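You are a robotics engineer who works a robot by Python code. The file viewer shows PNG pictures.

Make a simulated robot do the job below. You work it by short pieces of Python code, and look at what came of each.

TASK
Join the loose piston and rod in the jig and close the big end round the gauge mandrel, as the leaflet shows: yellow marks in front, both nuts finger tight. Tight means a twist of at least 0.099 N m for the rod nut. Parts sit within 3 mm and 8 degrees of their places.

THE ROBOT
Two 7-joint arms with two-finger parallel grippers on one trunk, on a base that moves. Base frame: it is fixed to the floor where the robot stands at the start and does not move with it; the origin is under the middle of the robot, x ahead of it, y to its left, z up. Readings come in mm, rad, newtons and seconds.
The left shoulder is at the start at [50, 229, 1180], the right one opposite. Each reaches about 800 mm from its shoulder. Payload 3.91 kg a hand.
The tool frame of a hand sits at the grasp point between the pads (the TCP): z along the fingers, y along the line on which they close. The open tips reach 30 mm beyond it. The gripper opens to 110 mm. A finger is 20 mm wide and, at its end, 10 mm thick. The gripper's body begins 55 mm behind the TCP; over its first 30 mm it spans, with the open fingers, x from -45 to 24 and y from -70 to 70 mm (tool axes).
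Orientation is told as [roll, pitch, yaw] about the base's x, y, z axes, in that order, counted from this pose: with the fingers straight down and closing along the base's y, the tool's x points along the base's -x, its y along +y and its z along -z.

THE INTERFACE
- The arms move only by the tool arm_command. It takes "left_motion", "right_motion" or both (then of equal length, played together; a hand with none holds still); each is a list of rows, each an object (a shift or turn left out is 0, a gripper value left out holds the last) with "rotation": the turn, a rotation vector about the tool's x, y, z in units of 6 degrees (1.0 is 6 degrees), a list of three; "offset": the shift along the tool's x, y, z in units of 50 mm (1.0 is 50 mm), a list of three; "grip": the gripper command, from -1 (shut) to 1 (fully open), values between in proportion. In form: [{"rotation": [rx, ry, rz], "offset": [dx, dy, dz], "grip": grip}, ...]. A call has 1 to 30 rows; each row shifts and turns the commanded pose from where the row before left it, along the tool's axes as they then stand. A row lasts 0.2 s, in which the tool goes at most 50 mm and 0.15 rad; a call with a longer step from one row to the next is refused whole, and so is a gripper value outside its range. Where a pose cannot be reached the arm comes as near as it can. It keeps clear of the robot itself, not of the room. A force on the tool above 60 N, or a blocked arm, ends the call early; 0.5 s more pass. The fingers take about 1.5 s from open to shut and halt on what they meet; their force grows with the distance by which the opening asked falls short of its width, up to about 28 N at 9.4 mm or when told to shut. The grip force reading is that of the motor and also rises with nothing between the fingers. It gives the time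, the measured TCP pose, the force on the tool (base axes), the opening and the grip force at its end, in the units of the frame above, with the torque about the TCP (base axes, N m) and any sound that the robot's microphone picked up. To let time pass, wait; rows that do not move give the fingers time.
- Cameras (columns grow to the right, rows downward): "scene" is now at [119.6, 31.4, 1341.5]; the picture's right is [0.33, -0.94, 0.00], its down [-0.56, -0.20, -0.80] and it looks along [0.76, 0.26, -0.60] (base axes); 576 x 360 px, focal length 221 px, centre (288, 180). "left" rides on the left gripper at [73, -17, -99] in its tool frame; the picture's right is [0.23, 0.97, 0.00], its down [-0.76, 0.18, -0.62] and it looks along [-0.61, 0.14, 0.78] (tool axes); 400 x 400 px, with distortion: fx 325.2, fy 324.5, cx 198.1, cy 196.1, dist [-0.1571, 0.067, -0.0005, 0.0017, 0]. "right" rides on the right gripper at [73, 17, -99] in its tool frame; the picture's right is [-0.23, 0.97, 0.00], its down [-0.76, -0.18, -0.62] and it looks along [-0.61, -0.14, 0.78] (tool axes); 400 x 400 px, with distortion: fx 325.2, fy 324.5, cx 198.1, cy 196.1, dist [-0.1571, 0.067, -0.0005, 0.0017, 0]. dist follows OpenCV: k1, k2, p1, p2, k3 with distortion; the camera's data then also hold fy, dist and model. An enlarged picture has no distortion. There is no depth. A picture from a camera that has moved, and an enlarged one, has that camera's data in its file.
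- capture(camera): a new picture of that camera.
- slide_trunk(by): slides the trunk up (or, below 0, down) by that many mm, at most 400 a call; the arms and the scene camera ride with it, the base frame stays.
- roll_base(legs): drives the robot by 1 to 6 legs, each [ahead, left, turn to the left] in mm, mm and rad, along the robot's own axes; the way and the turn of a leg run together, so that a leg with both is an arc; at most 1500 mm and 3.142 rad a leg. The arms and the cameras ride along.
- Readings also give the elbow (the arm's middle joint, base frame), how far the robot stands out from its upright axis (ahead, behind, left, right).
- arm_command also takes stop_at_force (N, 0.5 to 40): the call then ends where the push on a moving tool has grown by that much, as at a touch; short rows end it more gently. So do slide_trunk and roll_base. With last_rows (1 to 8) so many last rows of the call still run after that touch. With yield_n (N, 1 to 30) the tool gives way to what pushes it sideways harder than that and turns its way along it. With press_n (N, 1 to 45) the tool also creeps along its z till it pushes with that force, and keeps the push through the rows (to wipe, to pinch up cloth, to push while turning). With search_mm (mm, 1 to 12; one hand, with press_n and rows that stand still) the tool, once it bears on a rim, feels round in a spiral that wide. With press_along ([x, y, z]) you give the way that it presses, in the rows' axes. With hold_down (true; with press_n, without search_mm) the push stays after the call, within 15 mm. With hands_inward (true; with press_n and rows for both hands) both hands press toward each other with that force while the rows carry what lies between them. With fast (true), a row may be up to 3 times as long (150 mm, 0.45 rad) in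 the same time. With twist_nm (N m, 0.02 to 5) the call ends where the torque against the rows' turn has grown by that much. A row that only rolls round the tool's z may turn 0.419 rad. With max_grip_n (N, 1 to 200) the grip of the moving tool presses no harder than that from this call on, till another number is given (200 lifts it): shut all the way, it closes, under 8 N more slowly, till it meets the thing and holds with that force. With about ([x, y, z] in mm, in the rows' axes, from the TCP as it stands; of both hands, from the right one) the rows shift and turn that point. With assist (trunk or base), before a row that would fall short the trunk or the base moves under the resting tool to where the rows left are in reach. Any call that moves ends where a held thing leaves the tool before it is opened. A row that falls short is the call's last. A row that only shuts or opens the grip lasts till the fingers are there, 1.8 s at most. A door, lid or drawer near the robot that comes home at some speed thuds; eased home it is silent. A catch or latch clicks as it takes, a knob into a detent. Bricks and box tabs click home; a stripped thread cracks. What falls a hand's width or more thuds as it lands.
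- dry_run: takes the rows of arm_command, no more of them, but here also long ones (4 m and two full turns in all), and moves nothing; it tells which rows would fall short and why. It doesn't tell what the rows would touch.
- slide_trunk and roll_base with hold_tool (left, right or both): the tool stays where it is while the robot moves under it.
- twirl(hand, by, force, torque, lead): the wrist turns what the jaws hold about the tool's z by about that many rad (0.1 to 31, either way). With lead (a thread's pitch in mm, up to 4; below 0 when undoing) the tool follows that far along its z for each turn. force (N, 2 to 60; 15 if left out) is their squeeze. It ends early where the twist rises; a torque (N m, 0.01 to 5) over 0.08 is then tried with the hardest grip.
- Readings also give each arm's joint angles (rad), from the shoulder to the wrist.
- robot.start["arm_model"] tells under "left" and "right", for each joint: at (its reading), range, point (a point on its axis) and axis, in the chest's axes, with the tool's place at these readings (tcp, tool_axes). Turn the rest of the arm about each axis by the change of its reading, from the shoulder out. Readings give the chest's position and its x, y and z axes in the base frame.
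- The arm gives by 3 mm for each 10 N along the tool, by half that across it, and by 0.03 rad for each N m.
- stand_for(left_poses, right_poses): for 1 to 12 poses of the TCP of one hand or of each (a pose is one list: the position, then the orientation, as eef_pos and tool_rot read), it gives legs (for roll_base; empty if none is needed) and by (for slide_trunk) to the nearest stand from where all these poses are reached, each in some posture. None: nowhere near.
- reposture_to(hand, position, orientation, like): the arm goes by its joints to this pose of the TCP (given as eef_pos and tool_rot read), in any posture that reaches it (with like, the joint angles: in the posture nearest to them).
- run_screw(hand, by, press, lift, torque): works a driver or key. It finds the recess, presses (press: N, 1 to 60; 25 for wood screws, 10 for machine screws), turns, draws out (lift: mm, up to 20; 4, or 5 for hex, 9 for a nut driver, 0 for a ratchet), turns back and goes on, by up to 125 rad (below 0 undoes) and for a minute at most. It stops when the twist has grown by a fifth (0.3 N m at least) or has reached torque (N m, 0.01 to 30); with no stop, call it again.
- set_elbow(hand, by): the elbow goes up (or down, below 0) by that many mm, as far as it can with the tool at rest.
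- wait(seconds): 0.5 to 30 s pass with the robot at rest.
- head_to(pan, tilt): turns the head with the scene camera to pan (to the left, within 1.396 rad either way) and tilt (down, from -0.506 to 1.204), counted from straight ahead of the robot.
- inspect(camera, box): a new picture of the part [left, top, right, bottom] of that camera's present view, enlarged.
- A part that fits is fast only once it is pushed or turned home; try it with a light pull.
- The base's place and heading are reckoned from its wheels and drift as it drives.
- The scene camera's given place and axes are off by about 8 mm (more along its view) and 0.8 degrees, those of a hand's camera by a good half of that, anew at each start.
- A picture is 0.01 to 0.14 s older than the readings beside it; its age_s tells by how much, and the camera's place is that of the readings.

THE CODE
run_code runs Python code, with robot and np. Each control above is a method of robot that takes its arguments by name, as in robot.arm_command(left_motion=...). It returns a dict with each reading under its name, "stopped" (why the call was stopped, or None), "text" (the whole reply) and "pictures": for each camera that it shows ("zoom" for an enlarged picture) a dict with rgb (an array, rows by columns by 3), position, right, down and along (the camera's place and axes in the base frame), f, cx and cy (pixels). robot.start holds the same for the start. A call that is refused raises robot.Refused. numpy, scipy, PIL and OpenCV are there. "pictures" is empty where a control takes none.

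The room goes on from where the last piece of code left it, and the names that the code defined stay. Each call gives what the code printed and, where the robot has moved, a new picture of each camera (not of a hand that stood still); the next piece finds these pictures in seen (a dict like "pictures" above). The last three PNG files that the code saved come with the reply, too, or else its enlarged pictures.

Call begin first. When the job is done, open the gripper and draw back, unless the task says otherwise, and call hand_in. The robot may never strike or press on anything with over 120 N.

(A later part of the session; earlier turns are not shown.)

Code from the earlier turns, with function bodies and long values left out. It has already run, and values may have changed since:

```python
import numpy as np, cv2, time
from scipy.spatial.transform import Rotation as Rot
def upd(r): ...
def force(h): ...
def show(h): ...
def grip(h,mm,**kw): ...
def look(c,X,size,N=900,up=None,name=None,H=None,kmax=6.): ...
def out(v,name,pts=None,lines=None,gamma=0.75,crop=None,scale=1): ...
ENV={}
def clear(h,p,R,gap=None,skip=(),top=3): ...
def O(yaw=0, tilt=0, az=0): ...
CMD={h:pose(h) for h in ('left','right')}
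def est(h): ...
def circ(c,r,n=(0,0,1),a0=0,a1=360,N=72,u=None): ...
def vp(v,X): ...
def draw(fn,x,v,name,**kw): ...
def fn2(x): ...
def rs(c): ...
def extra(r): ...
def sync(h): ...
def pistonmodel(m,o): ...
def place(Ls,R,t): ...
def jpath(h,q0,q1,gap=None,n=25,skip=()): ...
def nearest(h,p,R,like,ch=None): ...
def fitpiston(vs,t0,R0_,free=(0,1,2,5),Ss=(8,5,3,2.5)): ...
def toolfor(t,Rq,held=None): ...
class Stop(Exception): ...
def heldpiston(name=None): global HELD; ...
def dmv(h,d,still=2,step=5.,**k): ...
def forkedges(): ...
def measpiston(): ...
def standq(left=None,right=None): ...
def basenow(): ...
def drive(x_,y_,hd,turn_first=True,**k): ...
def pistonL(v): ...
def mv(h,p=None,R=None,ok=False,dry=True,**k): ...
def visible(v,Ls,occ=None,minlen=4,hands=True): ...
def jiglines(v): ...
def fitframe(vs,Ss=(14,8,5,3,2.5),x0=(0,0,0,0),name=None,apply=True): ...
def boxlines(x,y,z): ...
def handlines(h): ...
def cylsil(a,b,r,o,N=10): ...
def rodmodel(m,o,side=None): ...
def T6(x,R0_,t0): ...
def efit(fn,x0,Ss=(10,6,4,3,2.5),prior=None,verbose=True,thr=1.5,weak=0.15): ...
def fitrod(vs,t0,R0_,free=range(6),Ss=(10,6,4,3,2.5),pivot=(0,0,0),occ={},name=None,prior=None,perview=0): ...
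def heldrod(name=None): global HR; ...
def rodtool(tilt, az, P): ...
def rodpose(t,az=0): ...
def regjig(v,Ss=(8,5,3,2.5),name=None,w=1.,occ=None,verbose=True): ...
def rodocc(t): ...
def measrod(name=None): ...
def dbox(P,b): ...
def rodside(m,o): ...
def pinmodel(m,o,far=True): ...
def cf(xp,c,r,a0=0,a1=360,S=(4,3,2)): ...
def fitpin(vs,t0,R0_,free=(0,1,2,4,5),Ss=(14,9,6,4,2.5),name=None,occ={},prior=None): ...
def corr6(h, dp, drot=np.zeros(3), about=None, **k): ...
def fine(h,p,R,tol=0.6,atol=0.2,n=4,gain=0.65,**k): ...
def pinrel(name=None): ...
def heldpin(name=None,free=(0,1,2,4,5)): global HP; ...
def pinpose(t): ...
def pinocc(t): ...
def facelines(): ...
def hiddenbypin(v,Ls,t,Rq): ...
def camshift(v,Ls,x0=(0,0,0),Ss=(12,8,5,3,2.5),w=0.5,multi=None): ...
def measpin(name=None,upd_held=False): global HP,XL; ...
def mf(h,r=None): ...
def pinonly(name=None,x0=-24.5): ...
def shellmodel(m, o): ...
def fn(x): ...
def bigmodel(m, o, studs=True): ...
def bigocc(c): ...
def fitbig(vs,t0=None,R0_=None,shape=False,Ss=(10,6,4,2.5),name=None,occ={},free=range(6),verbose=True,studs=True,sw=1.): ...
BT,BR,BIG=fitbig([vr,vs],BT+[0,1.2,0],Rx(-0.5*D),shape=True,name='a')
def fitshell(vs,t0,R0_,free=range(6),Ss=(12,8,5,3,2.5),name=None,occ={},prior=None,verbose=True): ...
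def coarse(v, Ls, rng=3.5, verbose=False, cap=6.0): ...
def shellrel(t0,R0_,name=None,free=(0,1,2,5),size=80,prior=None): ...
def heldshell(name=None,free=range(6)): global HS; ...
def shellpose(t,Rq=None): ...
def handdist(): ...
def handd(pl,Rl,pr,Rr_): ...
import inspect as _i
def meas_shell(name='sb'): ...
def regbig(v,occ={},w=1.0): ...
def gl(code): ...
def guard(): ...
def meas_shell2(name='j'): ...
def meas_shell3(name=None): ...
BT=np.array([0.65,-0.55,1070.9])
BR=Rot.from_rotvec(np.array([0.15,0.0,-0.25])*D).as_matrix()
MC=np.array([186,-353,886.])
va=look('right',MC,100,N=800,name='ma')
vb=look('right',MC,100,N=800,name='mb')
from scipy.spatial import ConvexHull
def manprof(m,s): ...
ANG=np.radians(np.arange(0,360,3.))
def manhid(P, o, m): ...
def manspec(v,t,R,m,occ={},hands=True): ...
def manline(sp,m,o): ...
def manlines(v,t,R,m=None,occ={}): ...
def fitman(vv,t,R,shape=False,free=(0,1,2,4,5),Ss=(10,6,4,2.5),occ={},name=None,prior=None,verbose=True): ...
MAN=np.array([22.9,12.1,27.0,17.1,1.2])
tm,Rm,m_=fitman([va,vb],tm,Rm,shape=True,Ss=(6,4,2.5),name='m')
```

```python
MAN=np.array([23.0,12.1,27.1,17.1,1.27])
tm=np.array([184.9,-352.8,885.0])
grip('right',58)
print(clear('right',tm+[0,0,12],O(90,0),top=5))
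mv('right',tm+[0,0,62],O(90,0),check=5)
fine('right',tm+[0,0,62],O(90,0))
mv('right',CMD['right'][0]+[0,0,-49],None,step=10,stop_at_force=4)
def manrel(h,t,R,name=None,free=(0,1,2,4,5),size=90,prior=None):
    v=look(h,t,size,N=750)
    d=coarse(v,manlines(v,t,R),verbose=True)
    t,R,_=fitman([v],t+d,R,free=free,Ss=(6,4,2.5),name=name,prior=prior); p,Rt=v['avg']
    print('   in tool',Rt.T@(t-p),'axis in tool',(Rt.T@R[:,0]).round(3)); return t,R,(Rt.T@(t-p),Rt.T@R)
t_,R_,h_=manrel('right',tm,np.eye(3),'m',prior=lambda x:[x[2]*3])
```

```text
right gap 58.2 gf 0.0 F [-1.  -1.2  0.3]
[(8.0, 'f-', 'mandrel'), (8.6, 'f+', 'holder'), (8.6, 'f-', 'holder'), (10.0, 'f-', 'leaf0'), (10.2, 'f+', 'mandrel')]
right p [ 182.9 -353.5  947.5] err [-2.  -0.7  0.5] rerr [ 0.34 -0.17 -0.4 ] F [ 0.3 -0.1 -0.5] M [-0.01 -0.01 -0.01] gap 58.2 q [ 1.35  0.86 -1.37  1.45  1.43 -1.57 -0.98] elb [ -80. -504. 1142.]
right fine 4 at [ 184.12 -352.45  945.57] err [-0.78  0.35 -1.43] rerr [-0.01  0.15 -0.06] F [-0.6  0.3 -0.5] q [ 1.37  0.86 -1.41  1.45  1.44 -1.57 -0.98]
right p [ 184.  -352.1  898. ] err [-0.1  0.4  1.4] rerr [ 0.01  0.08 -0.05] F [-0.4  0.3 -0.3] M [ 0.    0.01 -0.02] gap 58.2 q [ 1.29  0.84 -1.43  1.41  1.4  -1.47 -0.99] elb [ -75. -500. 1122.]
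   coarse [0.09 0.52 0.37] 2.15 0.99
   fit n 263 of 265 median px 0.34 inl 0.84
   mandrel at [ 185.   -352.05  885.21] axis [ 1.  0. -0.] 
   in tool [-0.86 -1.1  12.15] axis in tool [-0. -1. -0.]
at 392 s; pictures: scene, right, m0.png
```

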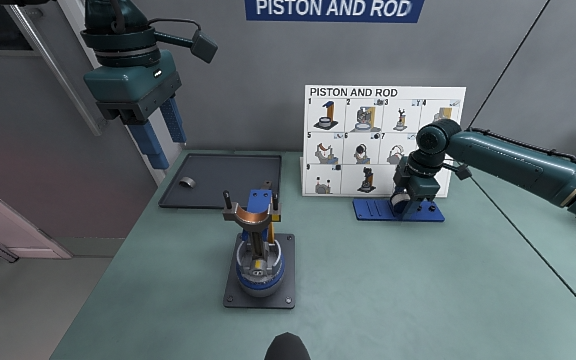

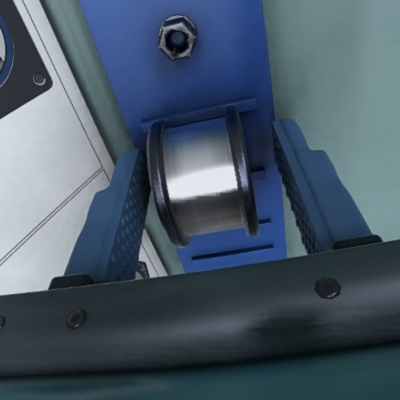

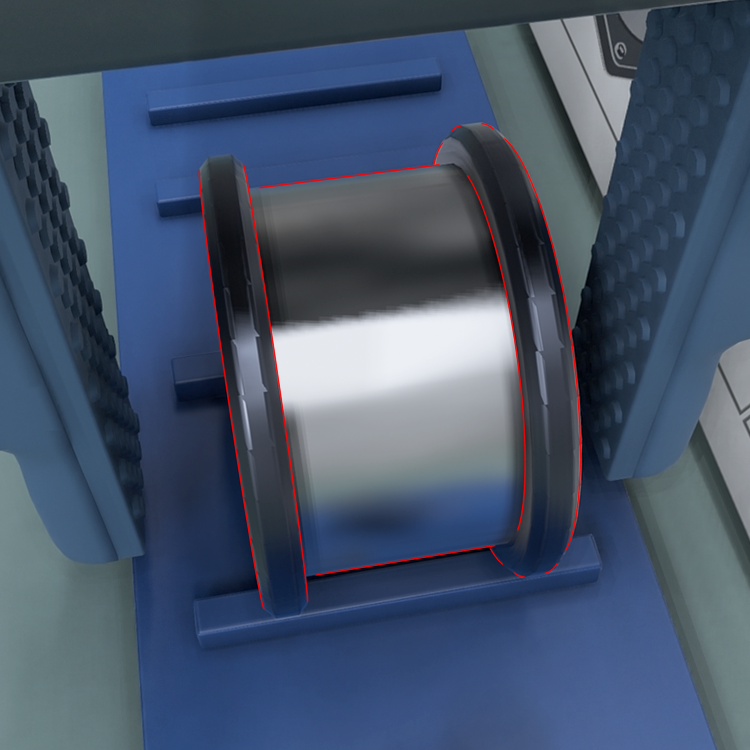

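```python
dmv('right',[0.6,0.3,0],step=2)
grip('right',38,max_grip_n=200)
grip('right',0)
upd(robot.wait(seconds=0.6)); show('right')
F0=force('right')
t_,R_,HM=manrel('right',tm,np.eye(3),None,prior=lambda x:[x[2]*3])
dmv('right',[0,0,8],step=2)
upd(robot.wait(seconds=2)); show('right')
p,R=est('right')
t_,R_,HM2=manrel('right',p+R@HM[0],R@HM[1],'m')
```

```text
right gap 38.0 gf 0.0 F [ 0.5  0.4 -0.1]
right gap 33.7 gf 28.1 F [0.5 0.3 0.7]
right p [ 184.7 -352.6  897.2] z [ 0.  0. -1.] x [-0. -1. -0.] F [ 1.1 -0.1  0.2] M [0.02 0.06 0.02] gap 33.7 gf 28.2 q [ 1.28  0.84 -1.43  1.42  1.39 -1.46 -0.99] elb [ -78. -499. 1120.]
   coarse [-0.43  0.35  0.19] 2.13 1.02
   fit n 251 of 253 median px 0.34 inl 0.87
   mandrel at [ 184.45 -352.51  885.2 ] axis [1. 0. 0.] 
   in tool [-0.8  -0.13 11.87] axis in tool [-0. -1.  0.]
right p [ 183.7 -352.2  905.6] z [ 0.01  0.   -1.  ] x [-0. -1. -0.] F [-0.6  1.  -4.7] M [-0.03  0.01  0.  ] gap 33.7 gf 28.2 q [ 1.3   0.85 -1.42  1.43  1.4  -1.48 -0.99] elb [ -78. -501. 1124.]
   coarse [ 0. -0.  0.] 2.13 1.02
   fit n 260 of 261 median px 0.37 inl 0.82
   mandrel at [ 184.24 -352.95  893.  ] axis [1. 0. 0.] 
   in tool [-0.84 -0.14 11.94] axis in tool [-0. -1.  0.]
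at 398 s; pictures: scene, right, m0.png
```

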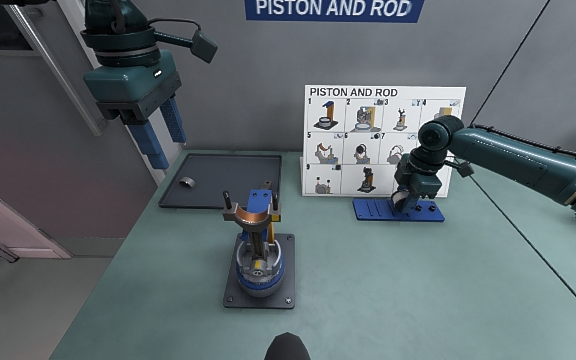

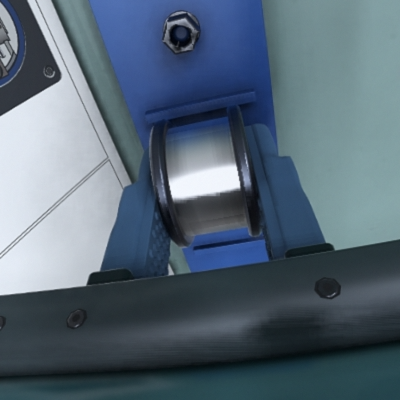

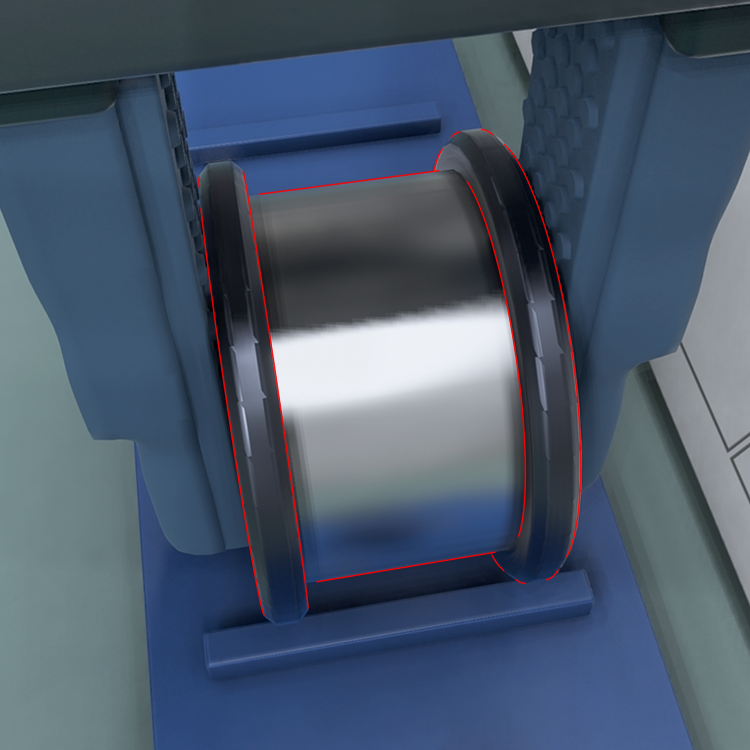

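```python
mv('left',[230,250,1020],O(90,0),check=15)
p,R=est('right')
t_,R_,HM=manrel('right',p+R@HM2[0],R@HM2[1],None)
mv('right',[180,-352,935],O(90,0),step=10)
mv('right',[90,-280,950],O(90,0),step=18,check=8,skip=('mandrel',))
p,R=est('right'); show('right')
t_,R_,HM=manrel('right',p+R@HM2[0],R@HM2[1],'m')
```

```text
left p [ 230.1  248.  1019. ] err [ 0.1 -2.  -1. ] rerr [-0.06  0.34 -0.28] F [ 0.7  0.1 -0.2] M [-0.04  0.02 -0.01] gap 59.7 q [ 1.85  0.66 -2.01  1.15 -1.25  1.43 -1.16] elb [ -49.  350. 1244.]
   coarse [ 0. -0.  0.] 2.14 1.03
   fit n 259 of 260 median px 0.34 inl 0.8
   mandrel at [ 184.63 -353.09  892.97] axis [1. 0. 0.] 
   in tool [-0.85 -0.15 11.98] axis in tool [-0. -1.  0.]
right p [ 178.9 -351.6  935.7] err [-1.1  0.4  0.7] rerr [ 0.06 -0.29 -0.11] F [-0.5  0.  -4.7] M [0. 0. 0.] gap 33.7 q [ 1.34  0.87 -1.4   1.48  1.42 -1.54 -0.97] elb [ -81. -508. 1135.]
right p [  88.5 -280.6  949. ] err [-1.5 -0.6 -1. ] rerr [ 0.06 -0.29 -0.11] F [-0.4  0.  -5.2] M [-0.01  0.03 -0.03] gap 33.7 q [ 1.32  0.94 -1.4   1.93  1.41 -1.58 -0.59] elb [ -97. -521. 1136.]
right p [  88.5 -280.6  949. ] z [ 0.01  0.   -1.  ] x [-0. -1. -0.] F [ 0.5 -0.1 -5.7] M [-0.01  0.03 -0.03] gap 33.7 gf 28.2 q [ 1.32  0.94 -1.4   1.93  1.41 -1.58 -0.59] elb [ -97. -521. 1136.]
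   coarse [ 0. -0.  0.] 2.05 0.89
   fit n 237 of 260 median px 0.25 inl 0.86
   mandrel at [  88.63 -280.31  935.97] axis [ 1.   -0.    0.01] 
   in tool [-0.92 -0.21 12.08] axis in tool [-0. -1. -0.]
at 404 s; pictures: scene, right, left, m0.png
```

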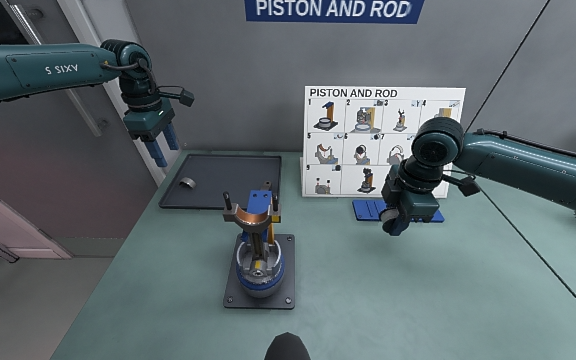

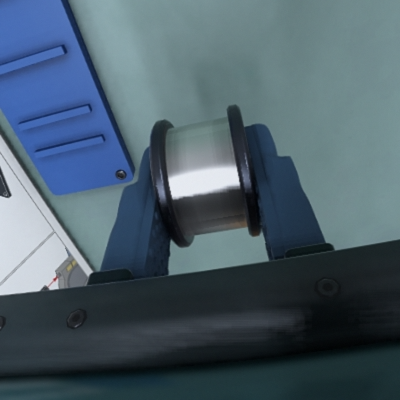

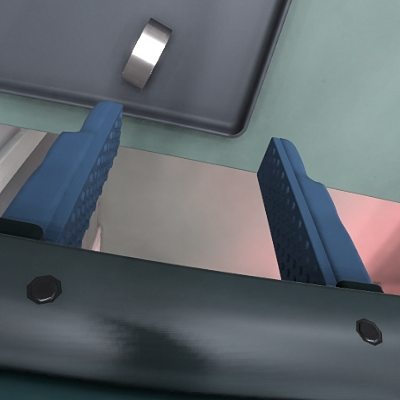

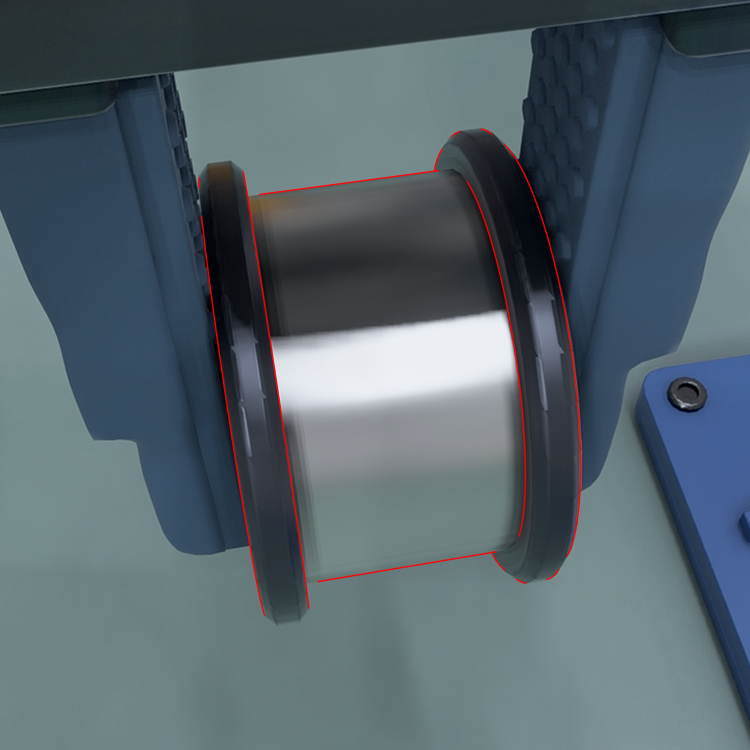

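```python
ENV.pop('mandrel',None)
HM=(np.array([-0.88,-0.17,12.0]),O(90,0).T@np.eye(3))
def manpose(t): return toolfor(t,BR,HM)
mv('right',[0,-150,1165],O(90,0),step=22,check=20)
p,R=manpose(BT+[0,0,80]); print(p)
mv('right',p,R,step=20,check=20)
p,R=manpose(BT+[0,0,58])
mv('right',p,R,step=10,stop_at_force=4)
def meas_man(name='j',dv=[0,-8,18]):
    p,R=est('right'); ta=p+R@HM[0]; Ra=R@HM[1]
    vv=[look('right',BT+dv,130,N=850),look('scene',BT+[0,0,18],150,N=750)]
    c=ta; occ={'man':('cyl',c[0],c[1],0,0,0)}
    occ={'man%d'%i:(c+[-17,-27*np.cos(a),-27*np.sin(a)],c+[17,27*np.cos(a),27*np.sin(a)]) for i,a in enumerate(np.radians([10,25,45,65,80]))}
    for v_ in vv: regbig(v_,occ)
    tb,Rb,_=fitman(vv,ta,Ra,Ss=(10,6,4,2.5),occ=bigocc(BT))
    if name:
        for i,v_ in enumerate(vv): out(v_,name+str(i),lines=manlines(v_,tb,Rb,occ=bigocc(BT))+visible(v_,place(bigmodel(BIG,BR.T@(v_['position']-BT)),BR,BT),dict(bigocc(BT),**occ)))
    print('   pred',ta-BT,'mandrel rel',tb-BT,'axis',(BR.T@Rb[:,0]).round(3)); return tb,Rb,vv
tb,Rb,vv=meas_man()
```

```text
right p [  -2.2 -149.3 1163.6] err [-2.2  0.7 -1.4] rerr [ 0.06 -0.29 -0.11] F [ 0.2 -0.  -4.7] M [-0.01 -0.01 -0.01] gap 33.7 q [ 1.92  0.59 -1.35  2.01  2.01 -1.8  -0.06] elb [ -39. -439. 1275.]
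[   0.48   -1.46 1162.9 ]
right p [  -2.9   -1.2 1162.8] err [-3.4  0.3 -0.1] rerr [-0.09 -0.29  0.14] F [-0.1  0.4 -5. ] M [-0.03  0.05 -0.03] gap 33.7 q [ 1.95  0.12 -1.41  1.68  1.97 -1.73  0.06] elb [  -6. -300. 1302.]
right p [  -2.1   -2.7 1140.8] err [-2.6 -1.2 -0.1] rerr [-0.15 -0.29  0.14] F [ 0.3 -0.2 -4.8] M [0.01 0.01 0.  ] gap 33.7 q [ 1.92  0.13 -1.45  1.72  1.94 -1.68  0.07] elb [  -2. -299. 1290.]
   reg right [-0.39  0.15 -0.35]
   reg scene [-0.07 -0.08  0.7 ]
   fit n 358 of 380 median px 0.52 inl 0.66
   mandrel at [  -2.24   -3.29 1127.98] axis [1.   0.   0.01] 
   pred [-2.5  -2.73 57.1 ] mandrel rel [-2.89 -2.74 57.08] axis [1.   0.01 0.01]
at 410 s; pictures: scene, right, j0.png, j1.png
```

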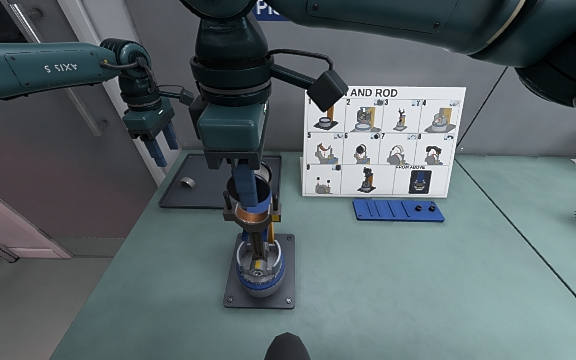

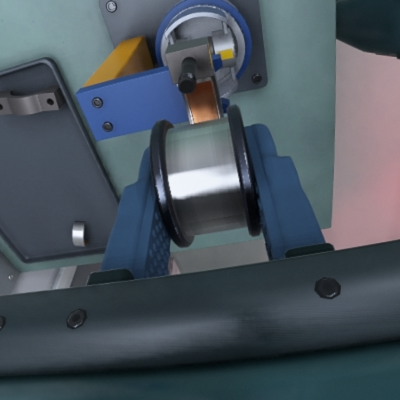

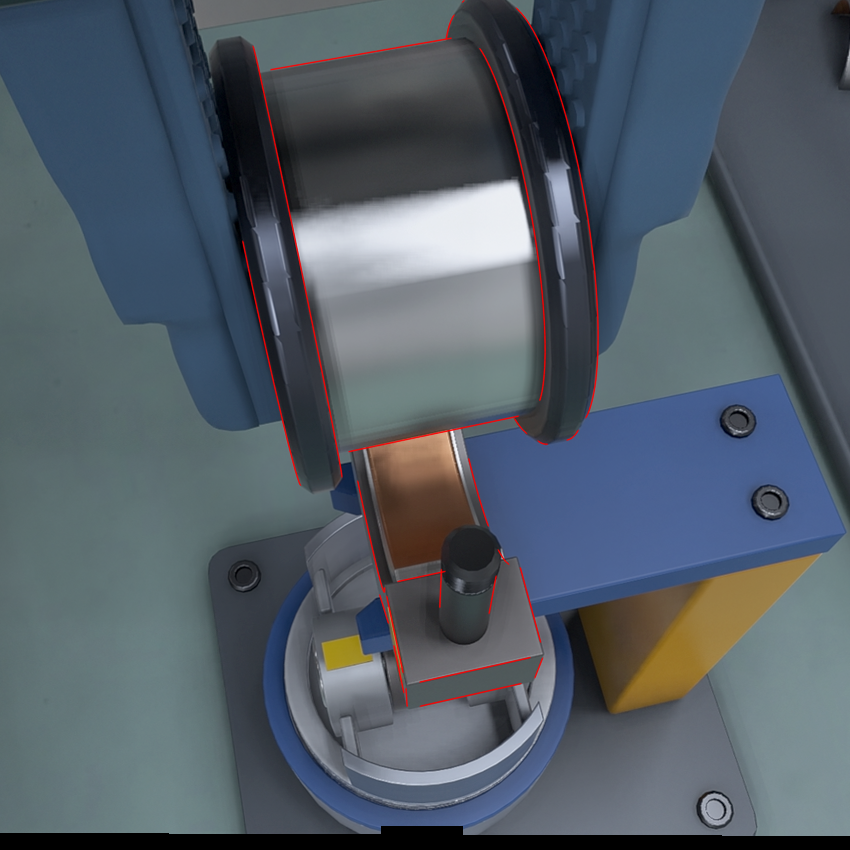

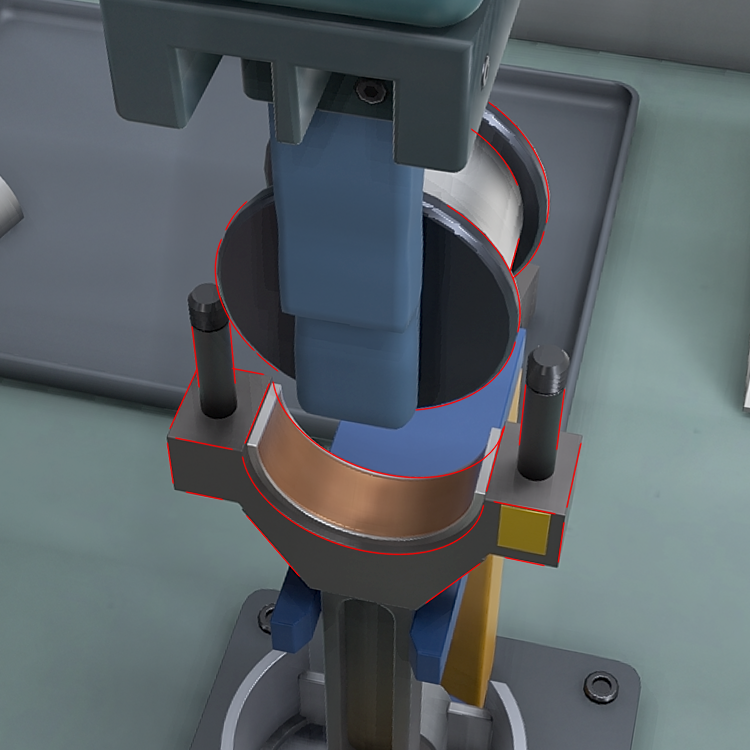

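```python
dmv('right',[2.3,2.2,-15],step=5,stop_at_force=4)
dmv('right',[0,0,-24],step=5,stop_at_force=4)
tb,Rb,vv=meas_man(dv=[0,-10,8]); show('right')
```

```text
reg right [0.22 0.49 0.2 ]
   reg scene [-0.18 -0.01  0.59]
   fit n 361 of 367 median px 0.48 inl 0.76
   mandrel at [   0.5     0.7  1088.43] axis [1.   0.   0.01] 
   pred [-0.36  0.97 17.07] mandrel rel [-0.15  1.25 17.53] axis [1.   0.01 0.01]
right p [   0.1    1.1 1101.1] z [ 0.01 -0.   -1.  ] x [-0. -1.  0.] F [ 0.3 -0.1 -5.2] M [-0.   -0.01  0.03] gap 33.7 gf 28.4 q [ 1.86  0.13 -1.5   1.75  1.86 -1.62  0.09] elb [   5. -297. 1270.]
at 413 s; pictures: scene, right, j0.png, j1.png
```

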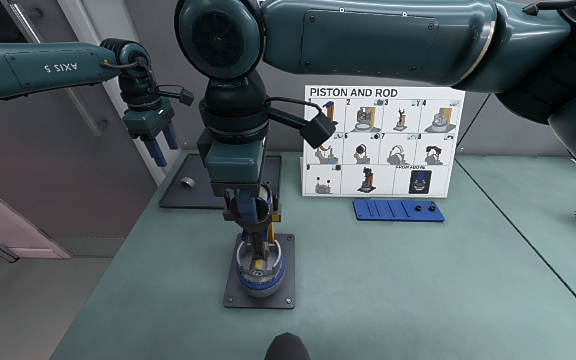

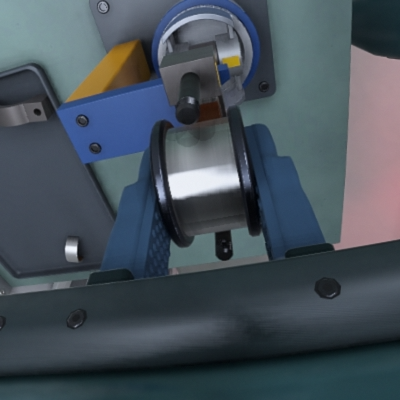

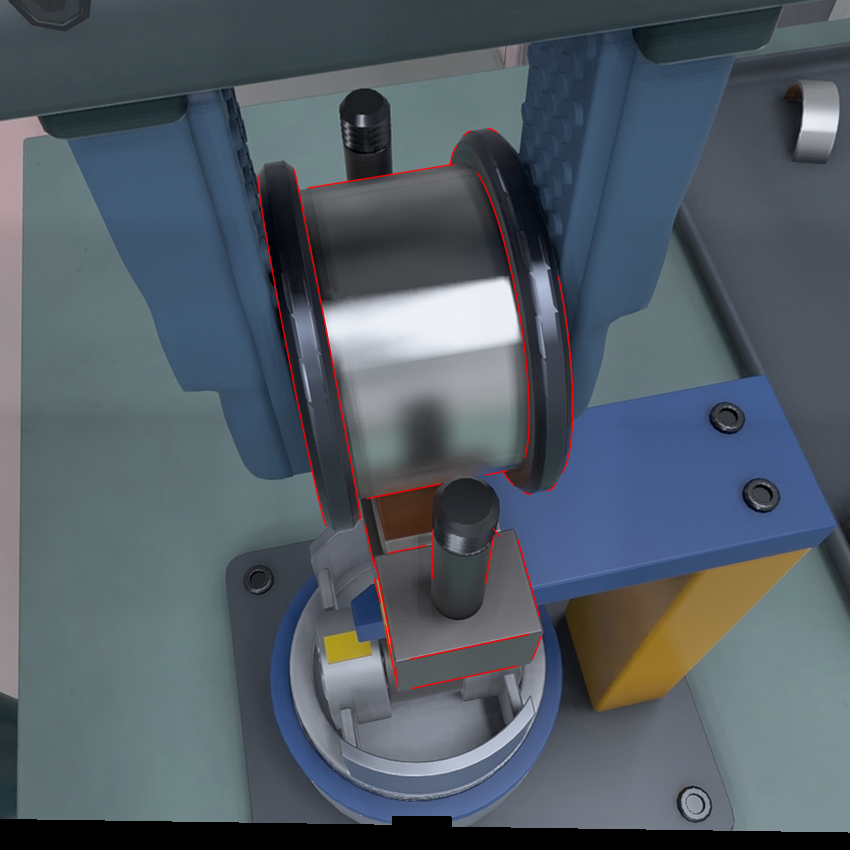

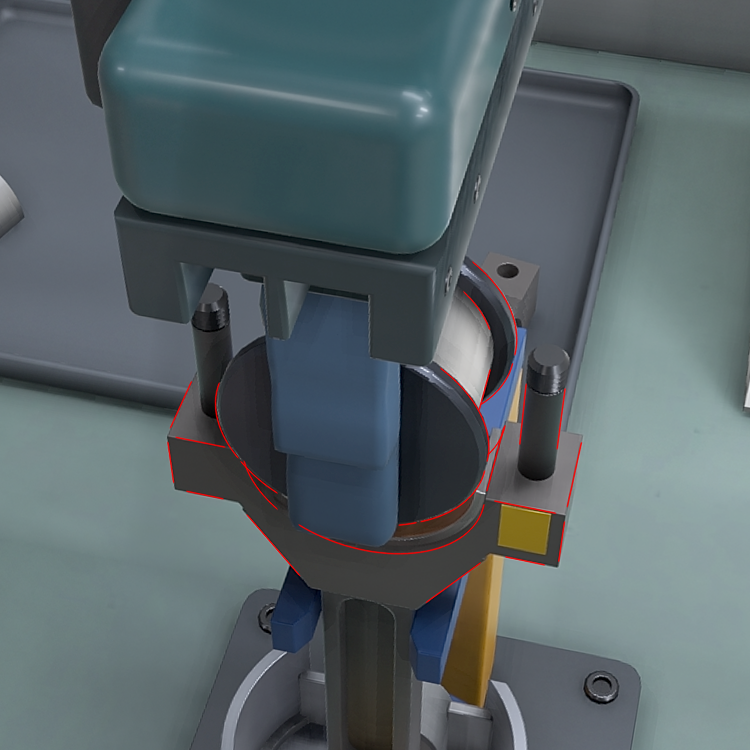

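```python
dmv('right',[0,-0.8,-9],step=2,stop_at_force=3)
tb,Rb,vv=meas_man(dv=[0,-10,5]); show('right')
```

```text
reg right [ 0.15 -0.17 -0.63]
   reg scene [-0.08  0.08  0.56]
   fit n 351 of 357 median px 0.5 inl 0.69
   mandrel at [   0.76   -2.27 1079.68] axis [1.   0.01 0.01] 
   pred [-0.02 -1.29  9.13] mandrel rel [ 0.11 -1.72  8.78] axis [1.   0.01 0.01]
right p [   0.3   -1.6 1092.7] z [ 0.01  0.   -1.  ] x [ 0. -1.  0.] F [ 0.8  0.7 -6.1] M [-0.03  0.02 -0.03] gap 33.7 gf 27.7 q [ 1.84  0.13 -1.51  1.77  1.85 -1.61  0.09] elb [  10. -304. 1267.]
at 415 s; pictures: scene, right, j0.png, j1.png
```

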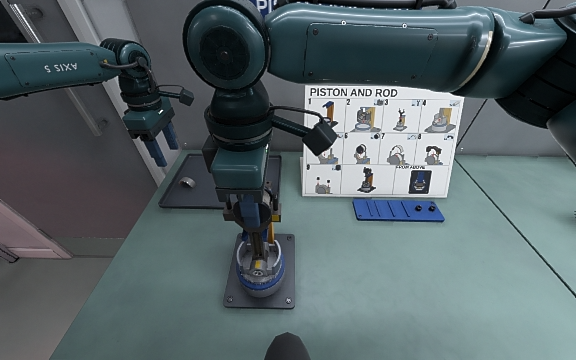

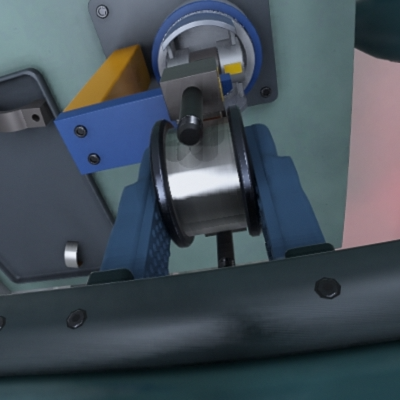

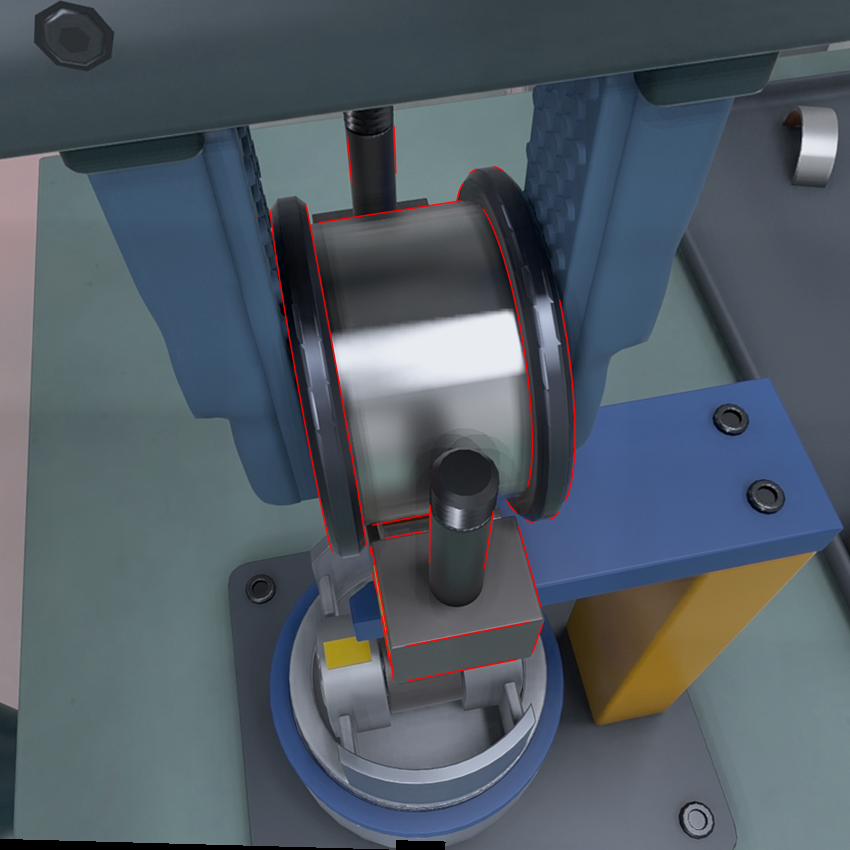

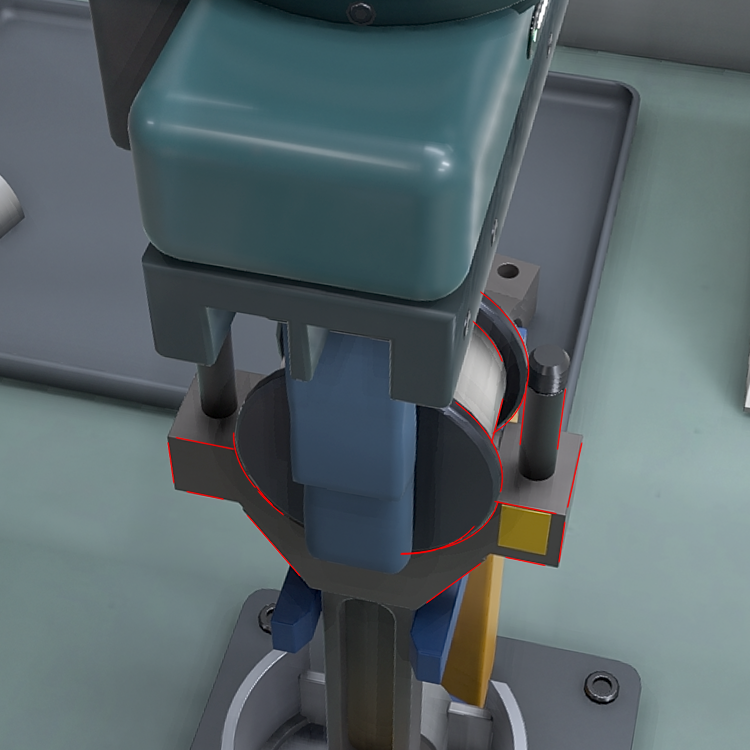

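```python
for k in range(4):
    e=tb-BT
    if abs(e[1])<0.6 and abs(e[0])<0.6: break
    dmv('right',[-0.35*e[0],-0.35*e[1],0],step=1)
    tb,Rb,vv=meas_man(name=None,dv=[0,-10,5])
show('right'); print(CMD['right'][0])
out(vv[1],'oS')
```

```text
reg right [-0.14 -0.48  0.29]
   reg scene [-0.01  0.12  0.47]
   fit n 352 of 356 median px 0.41 inl 0.8
   mandrel at [   1.12   -1.19 1080.49] axis [1.   0.   0.01] 
   pred [ 0.6  -0.09  9.23] mandrel rel [ 0.47 -0.64  9.59] axis [1.   0.01 0.01]
   reg right [-0.11 -0.45  0.32]
   reg scene [-0.01  0.05  0.44]
   fit n 351 of 354 median px 0.41 inl 0.81
   mandrel at [   1.05   -1.16 1080.45] axis [1.   0.   0.01] 
   pred [ 0.5  -0.07  9.13] mandrel rel [ 0.4  -0.61  9.55] axis [1.   0.01 0.01]
   reg right [-0.02 -0.01  0.26]
   reg scene [0.05 0.06 0.37]
   fit n 351 of 353 median px 0.43 inl 0.81
   mandrel at [   1.36   -0.09 1079.85] axis [1.   0.   0.01] 
   pred [0.72 0.58 8.54] mandrel rel [0.71 0.46 8.95] axis [1.   0.01 0.01]
   reg right [0.93 0.56 0.34]
   reg scene [0.02 0.09 0.44]
   fit n 369 of 377 median px 0.52 inl 0.7
   mandrel at [   0.45   -1.12 1079.98] axis [1.   0.   0.01] 
   pred [-1.1  -0.92  8.45] mandrel rel [-0.2  -0.57  9.08] axis [1.   0.01 0.01]
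right p [  -1.    -1.9 1092.3] z [ 0.01  0.   -1.  ] x [ 0. -1. -0.] F [-0.6  0.4 -5.3] M [-0.    0.02  0.04] gap 33.7 gf 27.9 q [ 1.84  0.13 -1.51  1.77  1.85 -1.61  0.09] elb [   7. -301. 1267.]
[   2.18    0.82 1092.9 ]
at 418 s; pictures: scene, oS.png
```

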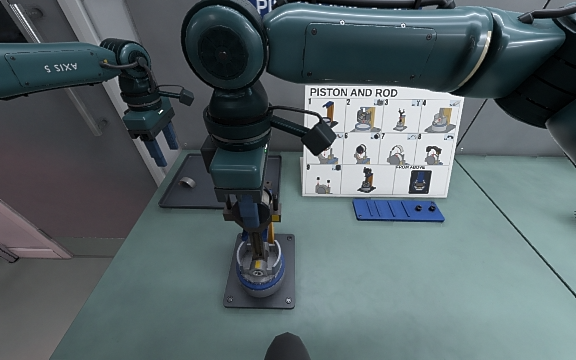

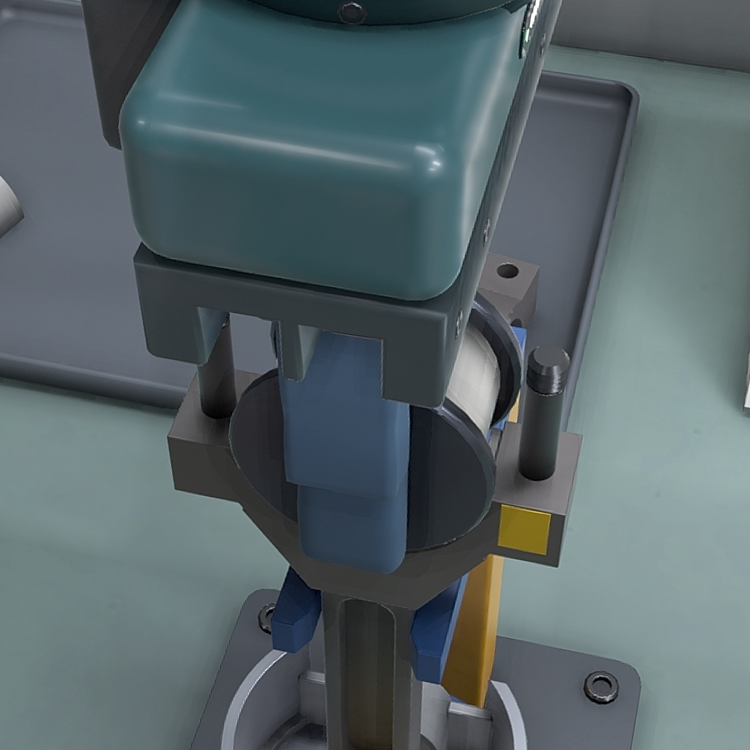

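```python
r=dmv('right',[0,0.1,-12],step=1.0,stop_at_force=4,ok=True)
upd(robot.wait(seconds=0.6)); show('right')
tb,Rb,vv=meas_man(dv=[0,-10,5])
```

```text
right p [   0.5   -0.7 1082.9] z [ 0.01  0.   -1.  ] x [-0. -1. -0.] F [ 0.9  3.1 -3.2] M [ 0.08 -0.03 -0.01] gap 33.7 gf 28.3 q [ 1.82  0.13 -1.52  1.78  1.83 -1.59  0.1 ] elb [   9. -300. 1261.]
   reg right [0.12 0.39 0.25]
   reg scene [ 0.49  0.16 -0.01]
   fit n 332 of 335 median px 0.36 inl 0.77
   mandrel at [   0.11   -0.77 1070.07] axis [1. 0. 0.] 
   pred [-0.55 -0.49 -1.18] mandrel rel [-0.54 -0.22 -0.83] axis [1.   0.01 0.  ]
at 422 s; pictures: scene, right, j0.png, j1.png
```

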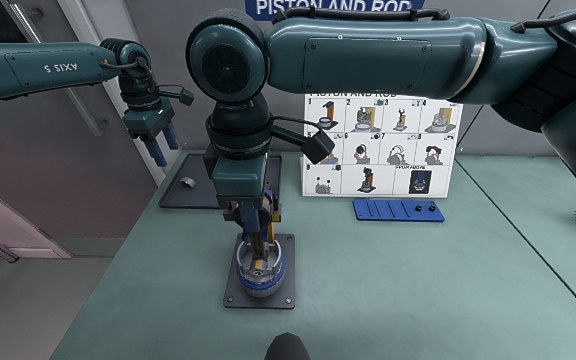

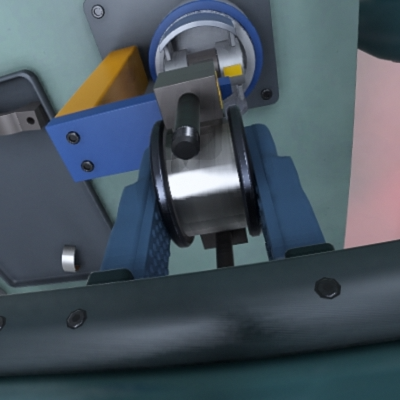

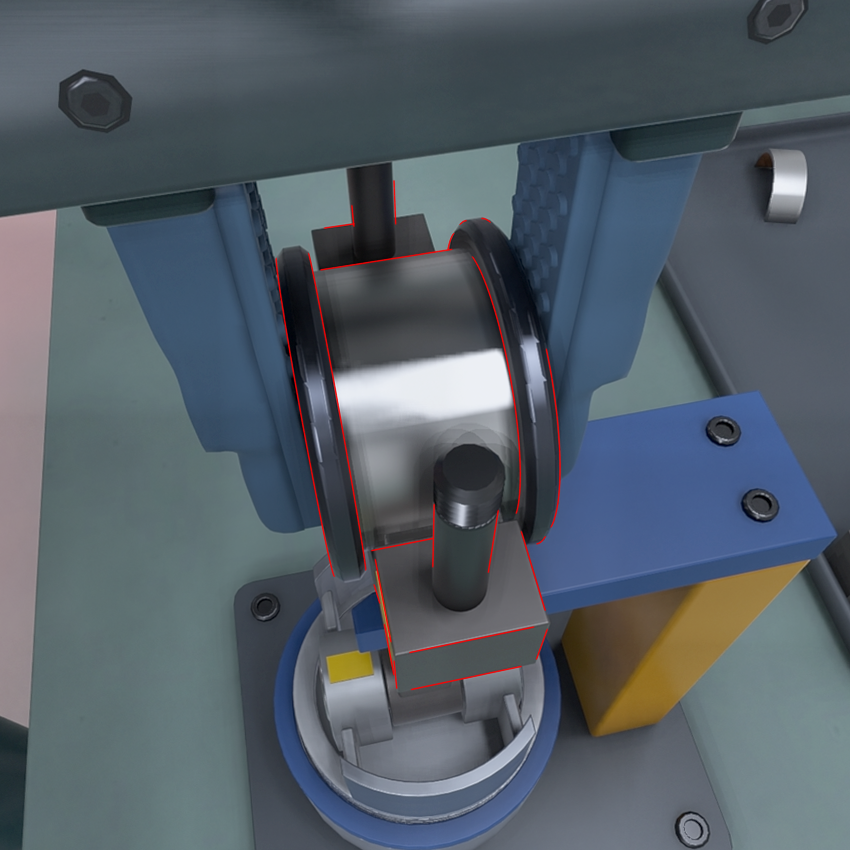

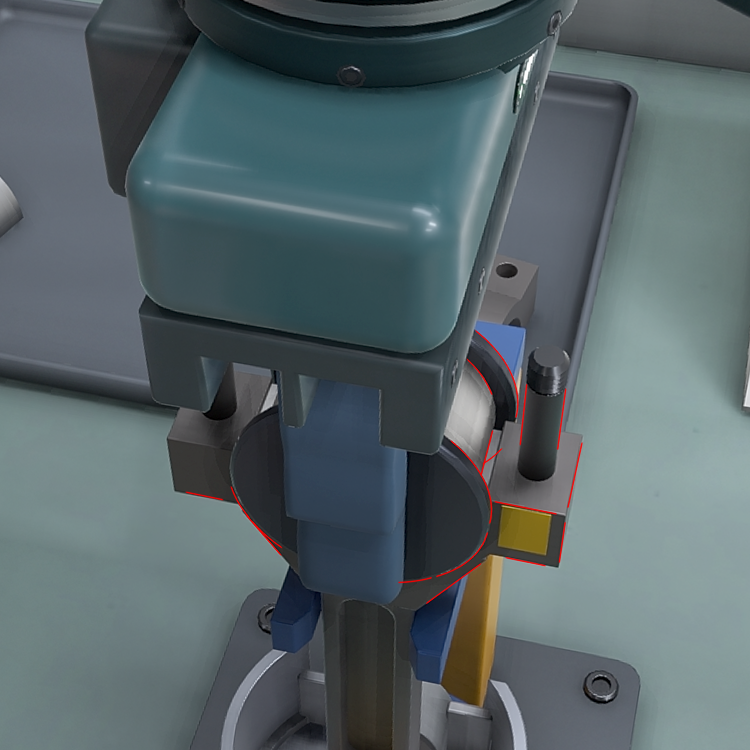

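```python
grip('right',40)
grip('right',56)
dmv('right',[0,0,35],step=10,stop_at_force=4)
show('right')
vv=[look('right',BT+[0,-5,5],110,N=850),look('scene',BT+[0,0,5],120,N=750)]
def manocc(c): return {'man%d'%i:(c+[-17,-27*np.cos(a),-27*np.sin(a)],c+[17,27*np.cos(a),27*np.sin(a)]) for i,a in enumerate(np.radians([10,25,45,65,80]))}
for v_ in vv: regbig(v_,manocc(BT))
tb,Rb,_=fitman(vv,BT+[-0.5,0,-0.7],BR,Ss=(8,5,3,2.5),occ=bigocc(BT)); print(tb-BT)
out(vv[0],'oR'); out(vv[1],'oS')
```

```text
right gap 40.0 gf 0.0 F [-0.  -0.1 -0.2]
right gap 55.8 gf 0.0 F [-0.   0.3  0.2]
right p [  -0.4    0.3 1117.6] z [ 0.01  0.   -1.  ] x [-0. -1. -0.] F [0.9 0.1 0.6] M [ 0.01 -0.01  0.02] gap 55.8 gf 0.0 q [ 1.88  0.13 -1.48  1.74  1.89 -1.64  0.08] elb [   2. -300. 1279.]
   reg right [ 0.45 -1.86 -0.06]
   reg scene [ 0.31 -1.64  0.03]
   fit n 391 of 414 median px 0.5 inl 0.74
   mandrel at [   0.57   -0.12 1069.94] axis [1. 0. 0.] 
[-0.08  0.43 -0.96]
at 425 s; pictures: scene, right, oR.png, oS.png
```

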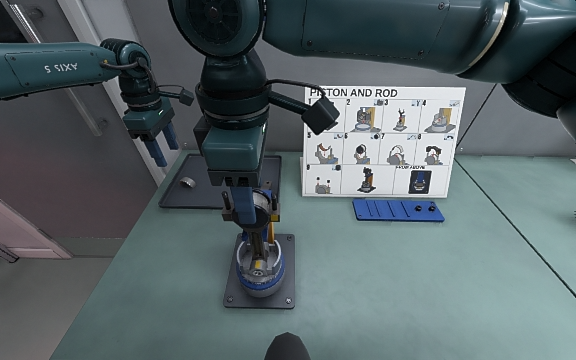

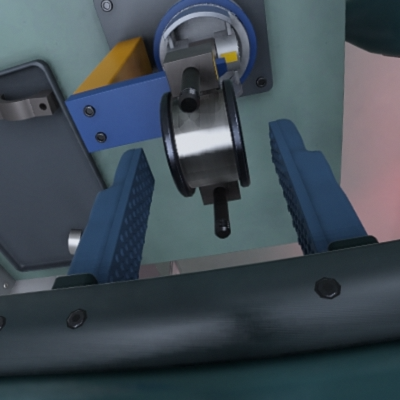

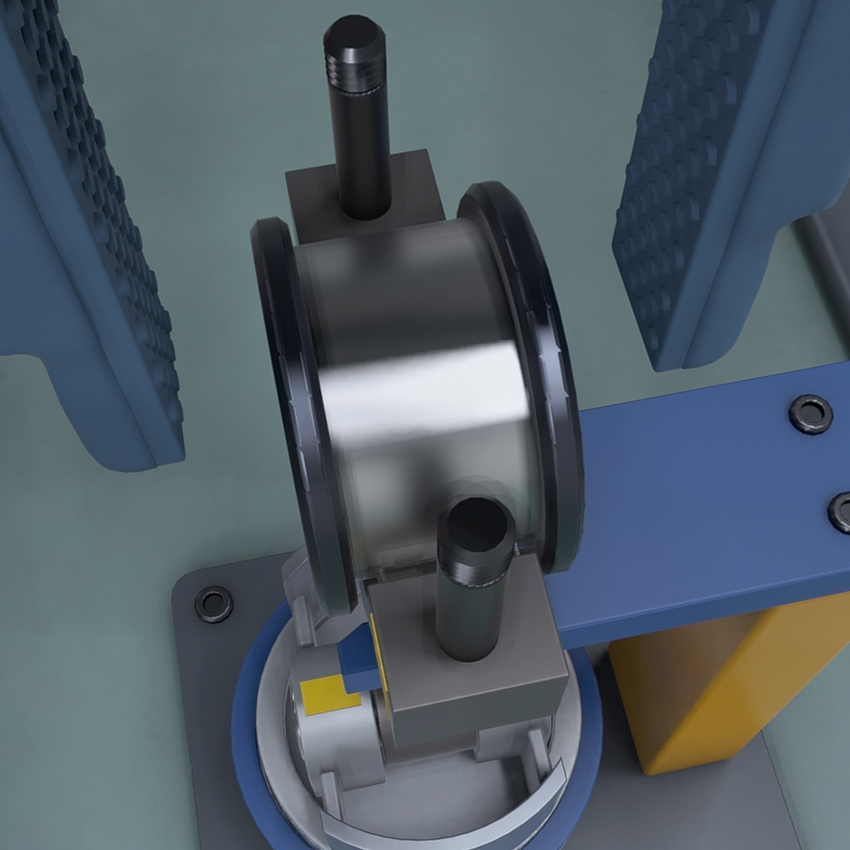

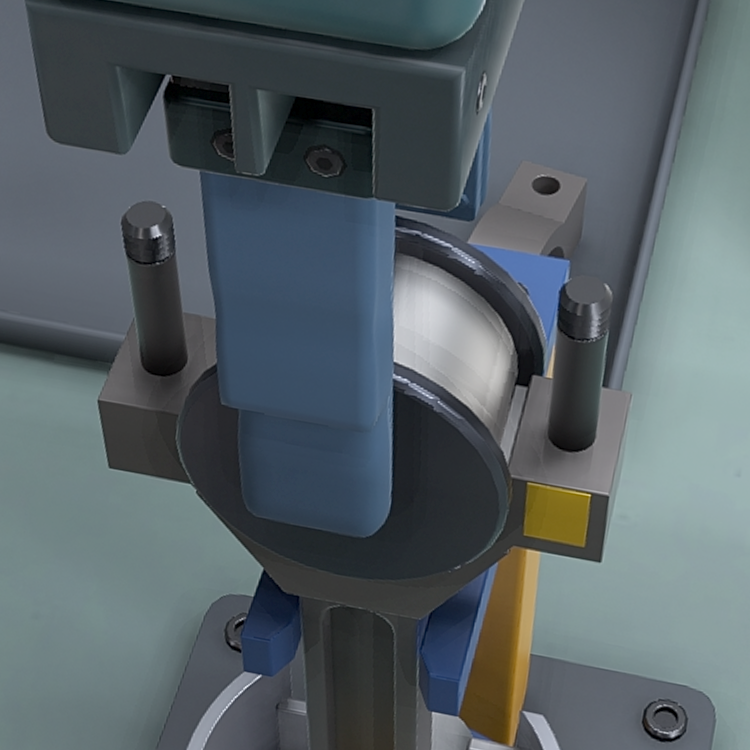

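```python
dmv('right',[0,0,45],step=20,stop_at_force=5)
mv('right',[0,-170,1165],O(90,0),check=10)
vS=look('scene',BT+[0,0,5],110,N=900,name='oS')
tB,RB,_=fitbig([vS],BT+[0,1.6,0],occ=manocc(BT+[0,1.6,0]),free=[0,1,3],Ss=(8,5,3,2.5))
US=np.array([273,254,854.2])
mv('left',[270,250,960],O(80,0),check=15)
vu=look('left',US+[0,0,12],90,N=800,name='ua')
```

```text
right p [  -3.4 -172.3 1163.3] err [-3.4 -2.3 -1.7] rerr [ 0.23 -0.29  0.  ] F [-0.4 -0.8 -0.1] M [-0.02 -0.01 -0.03] gap 55.8 q [ 1.91  0.67 -1.35  2.04  2.01 -1.82 -0.1 ] elb [ -49. -457. 1270.]
   fit n 139 of 140 median px 0.4 inl 0.76
   big end at [   0.31    0.91 1070.9 ] rot [-0.75 -0.   -0.25] 
left p [269.9 248.2 958.5] err [-0.1 -1.8 -1.5] rerr [-0.25  0.57  0.15] F [ 0.9  0.3 -0.2] M [-0.   -0.01  0.01] gap 59.7 q [ 1.68  0.5  -1.99  0.84 -1.25  1.37 -1.47] elb [ -16.  310. 1205.]
at 430 s; pictures: scene, right, left, oS.png, ua.png
```

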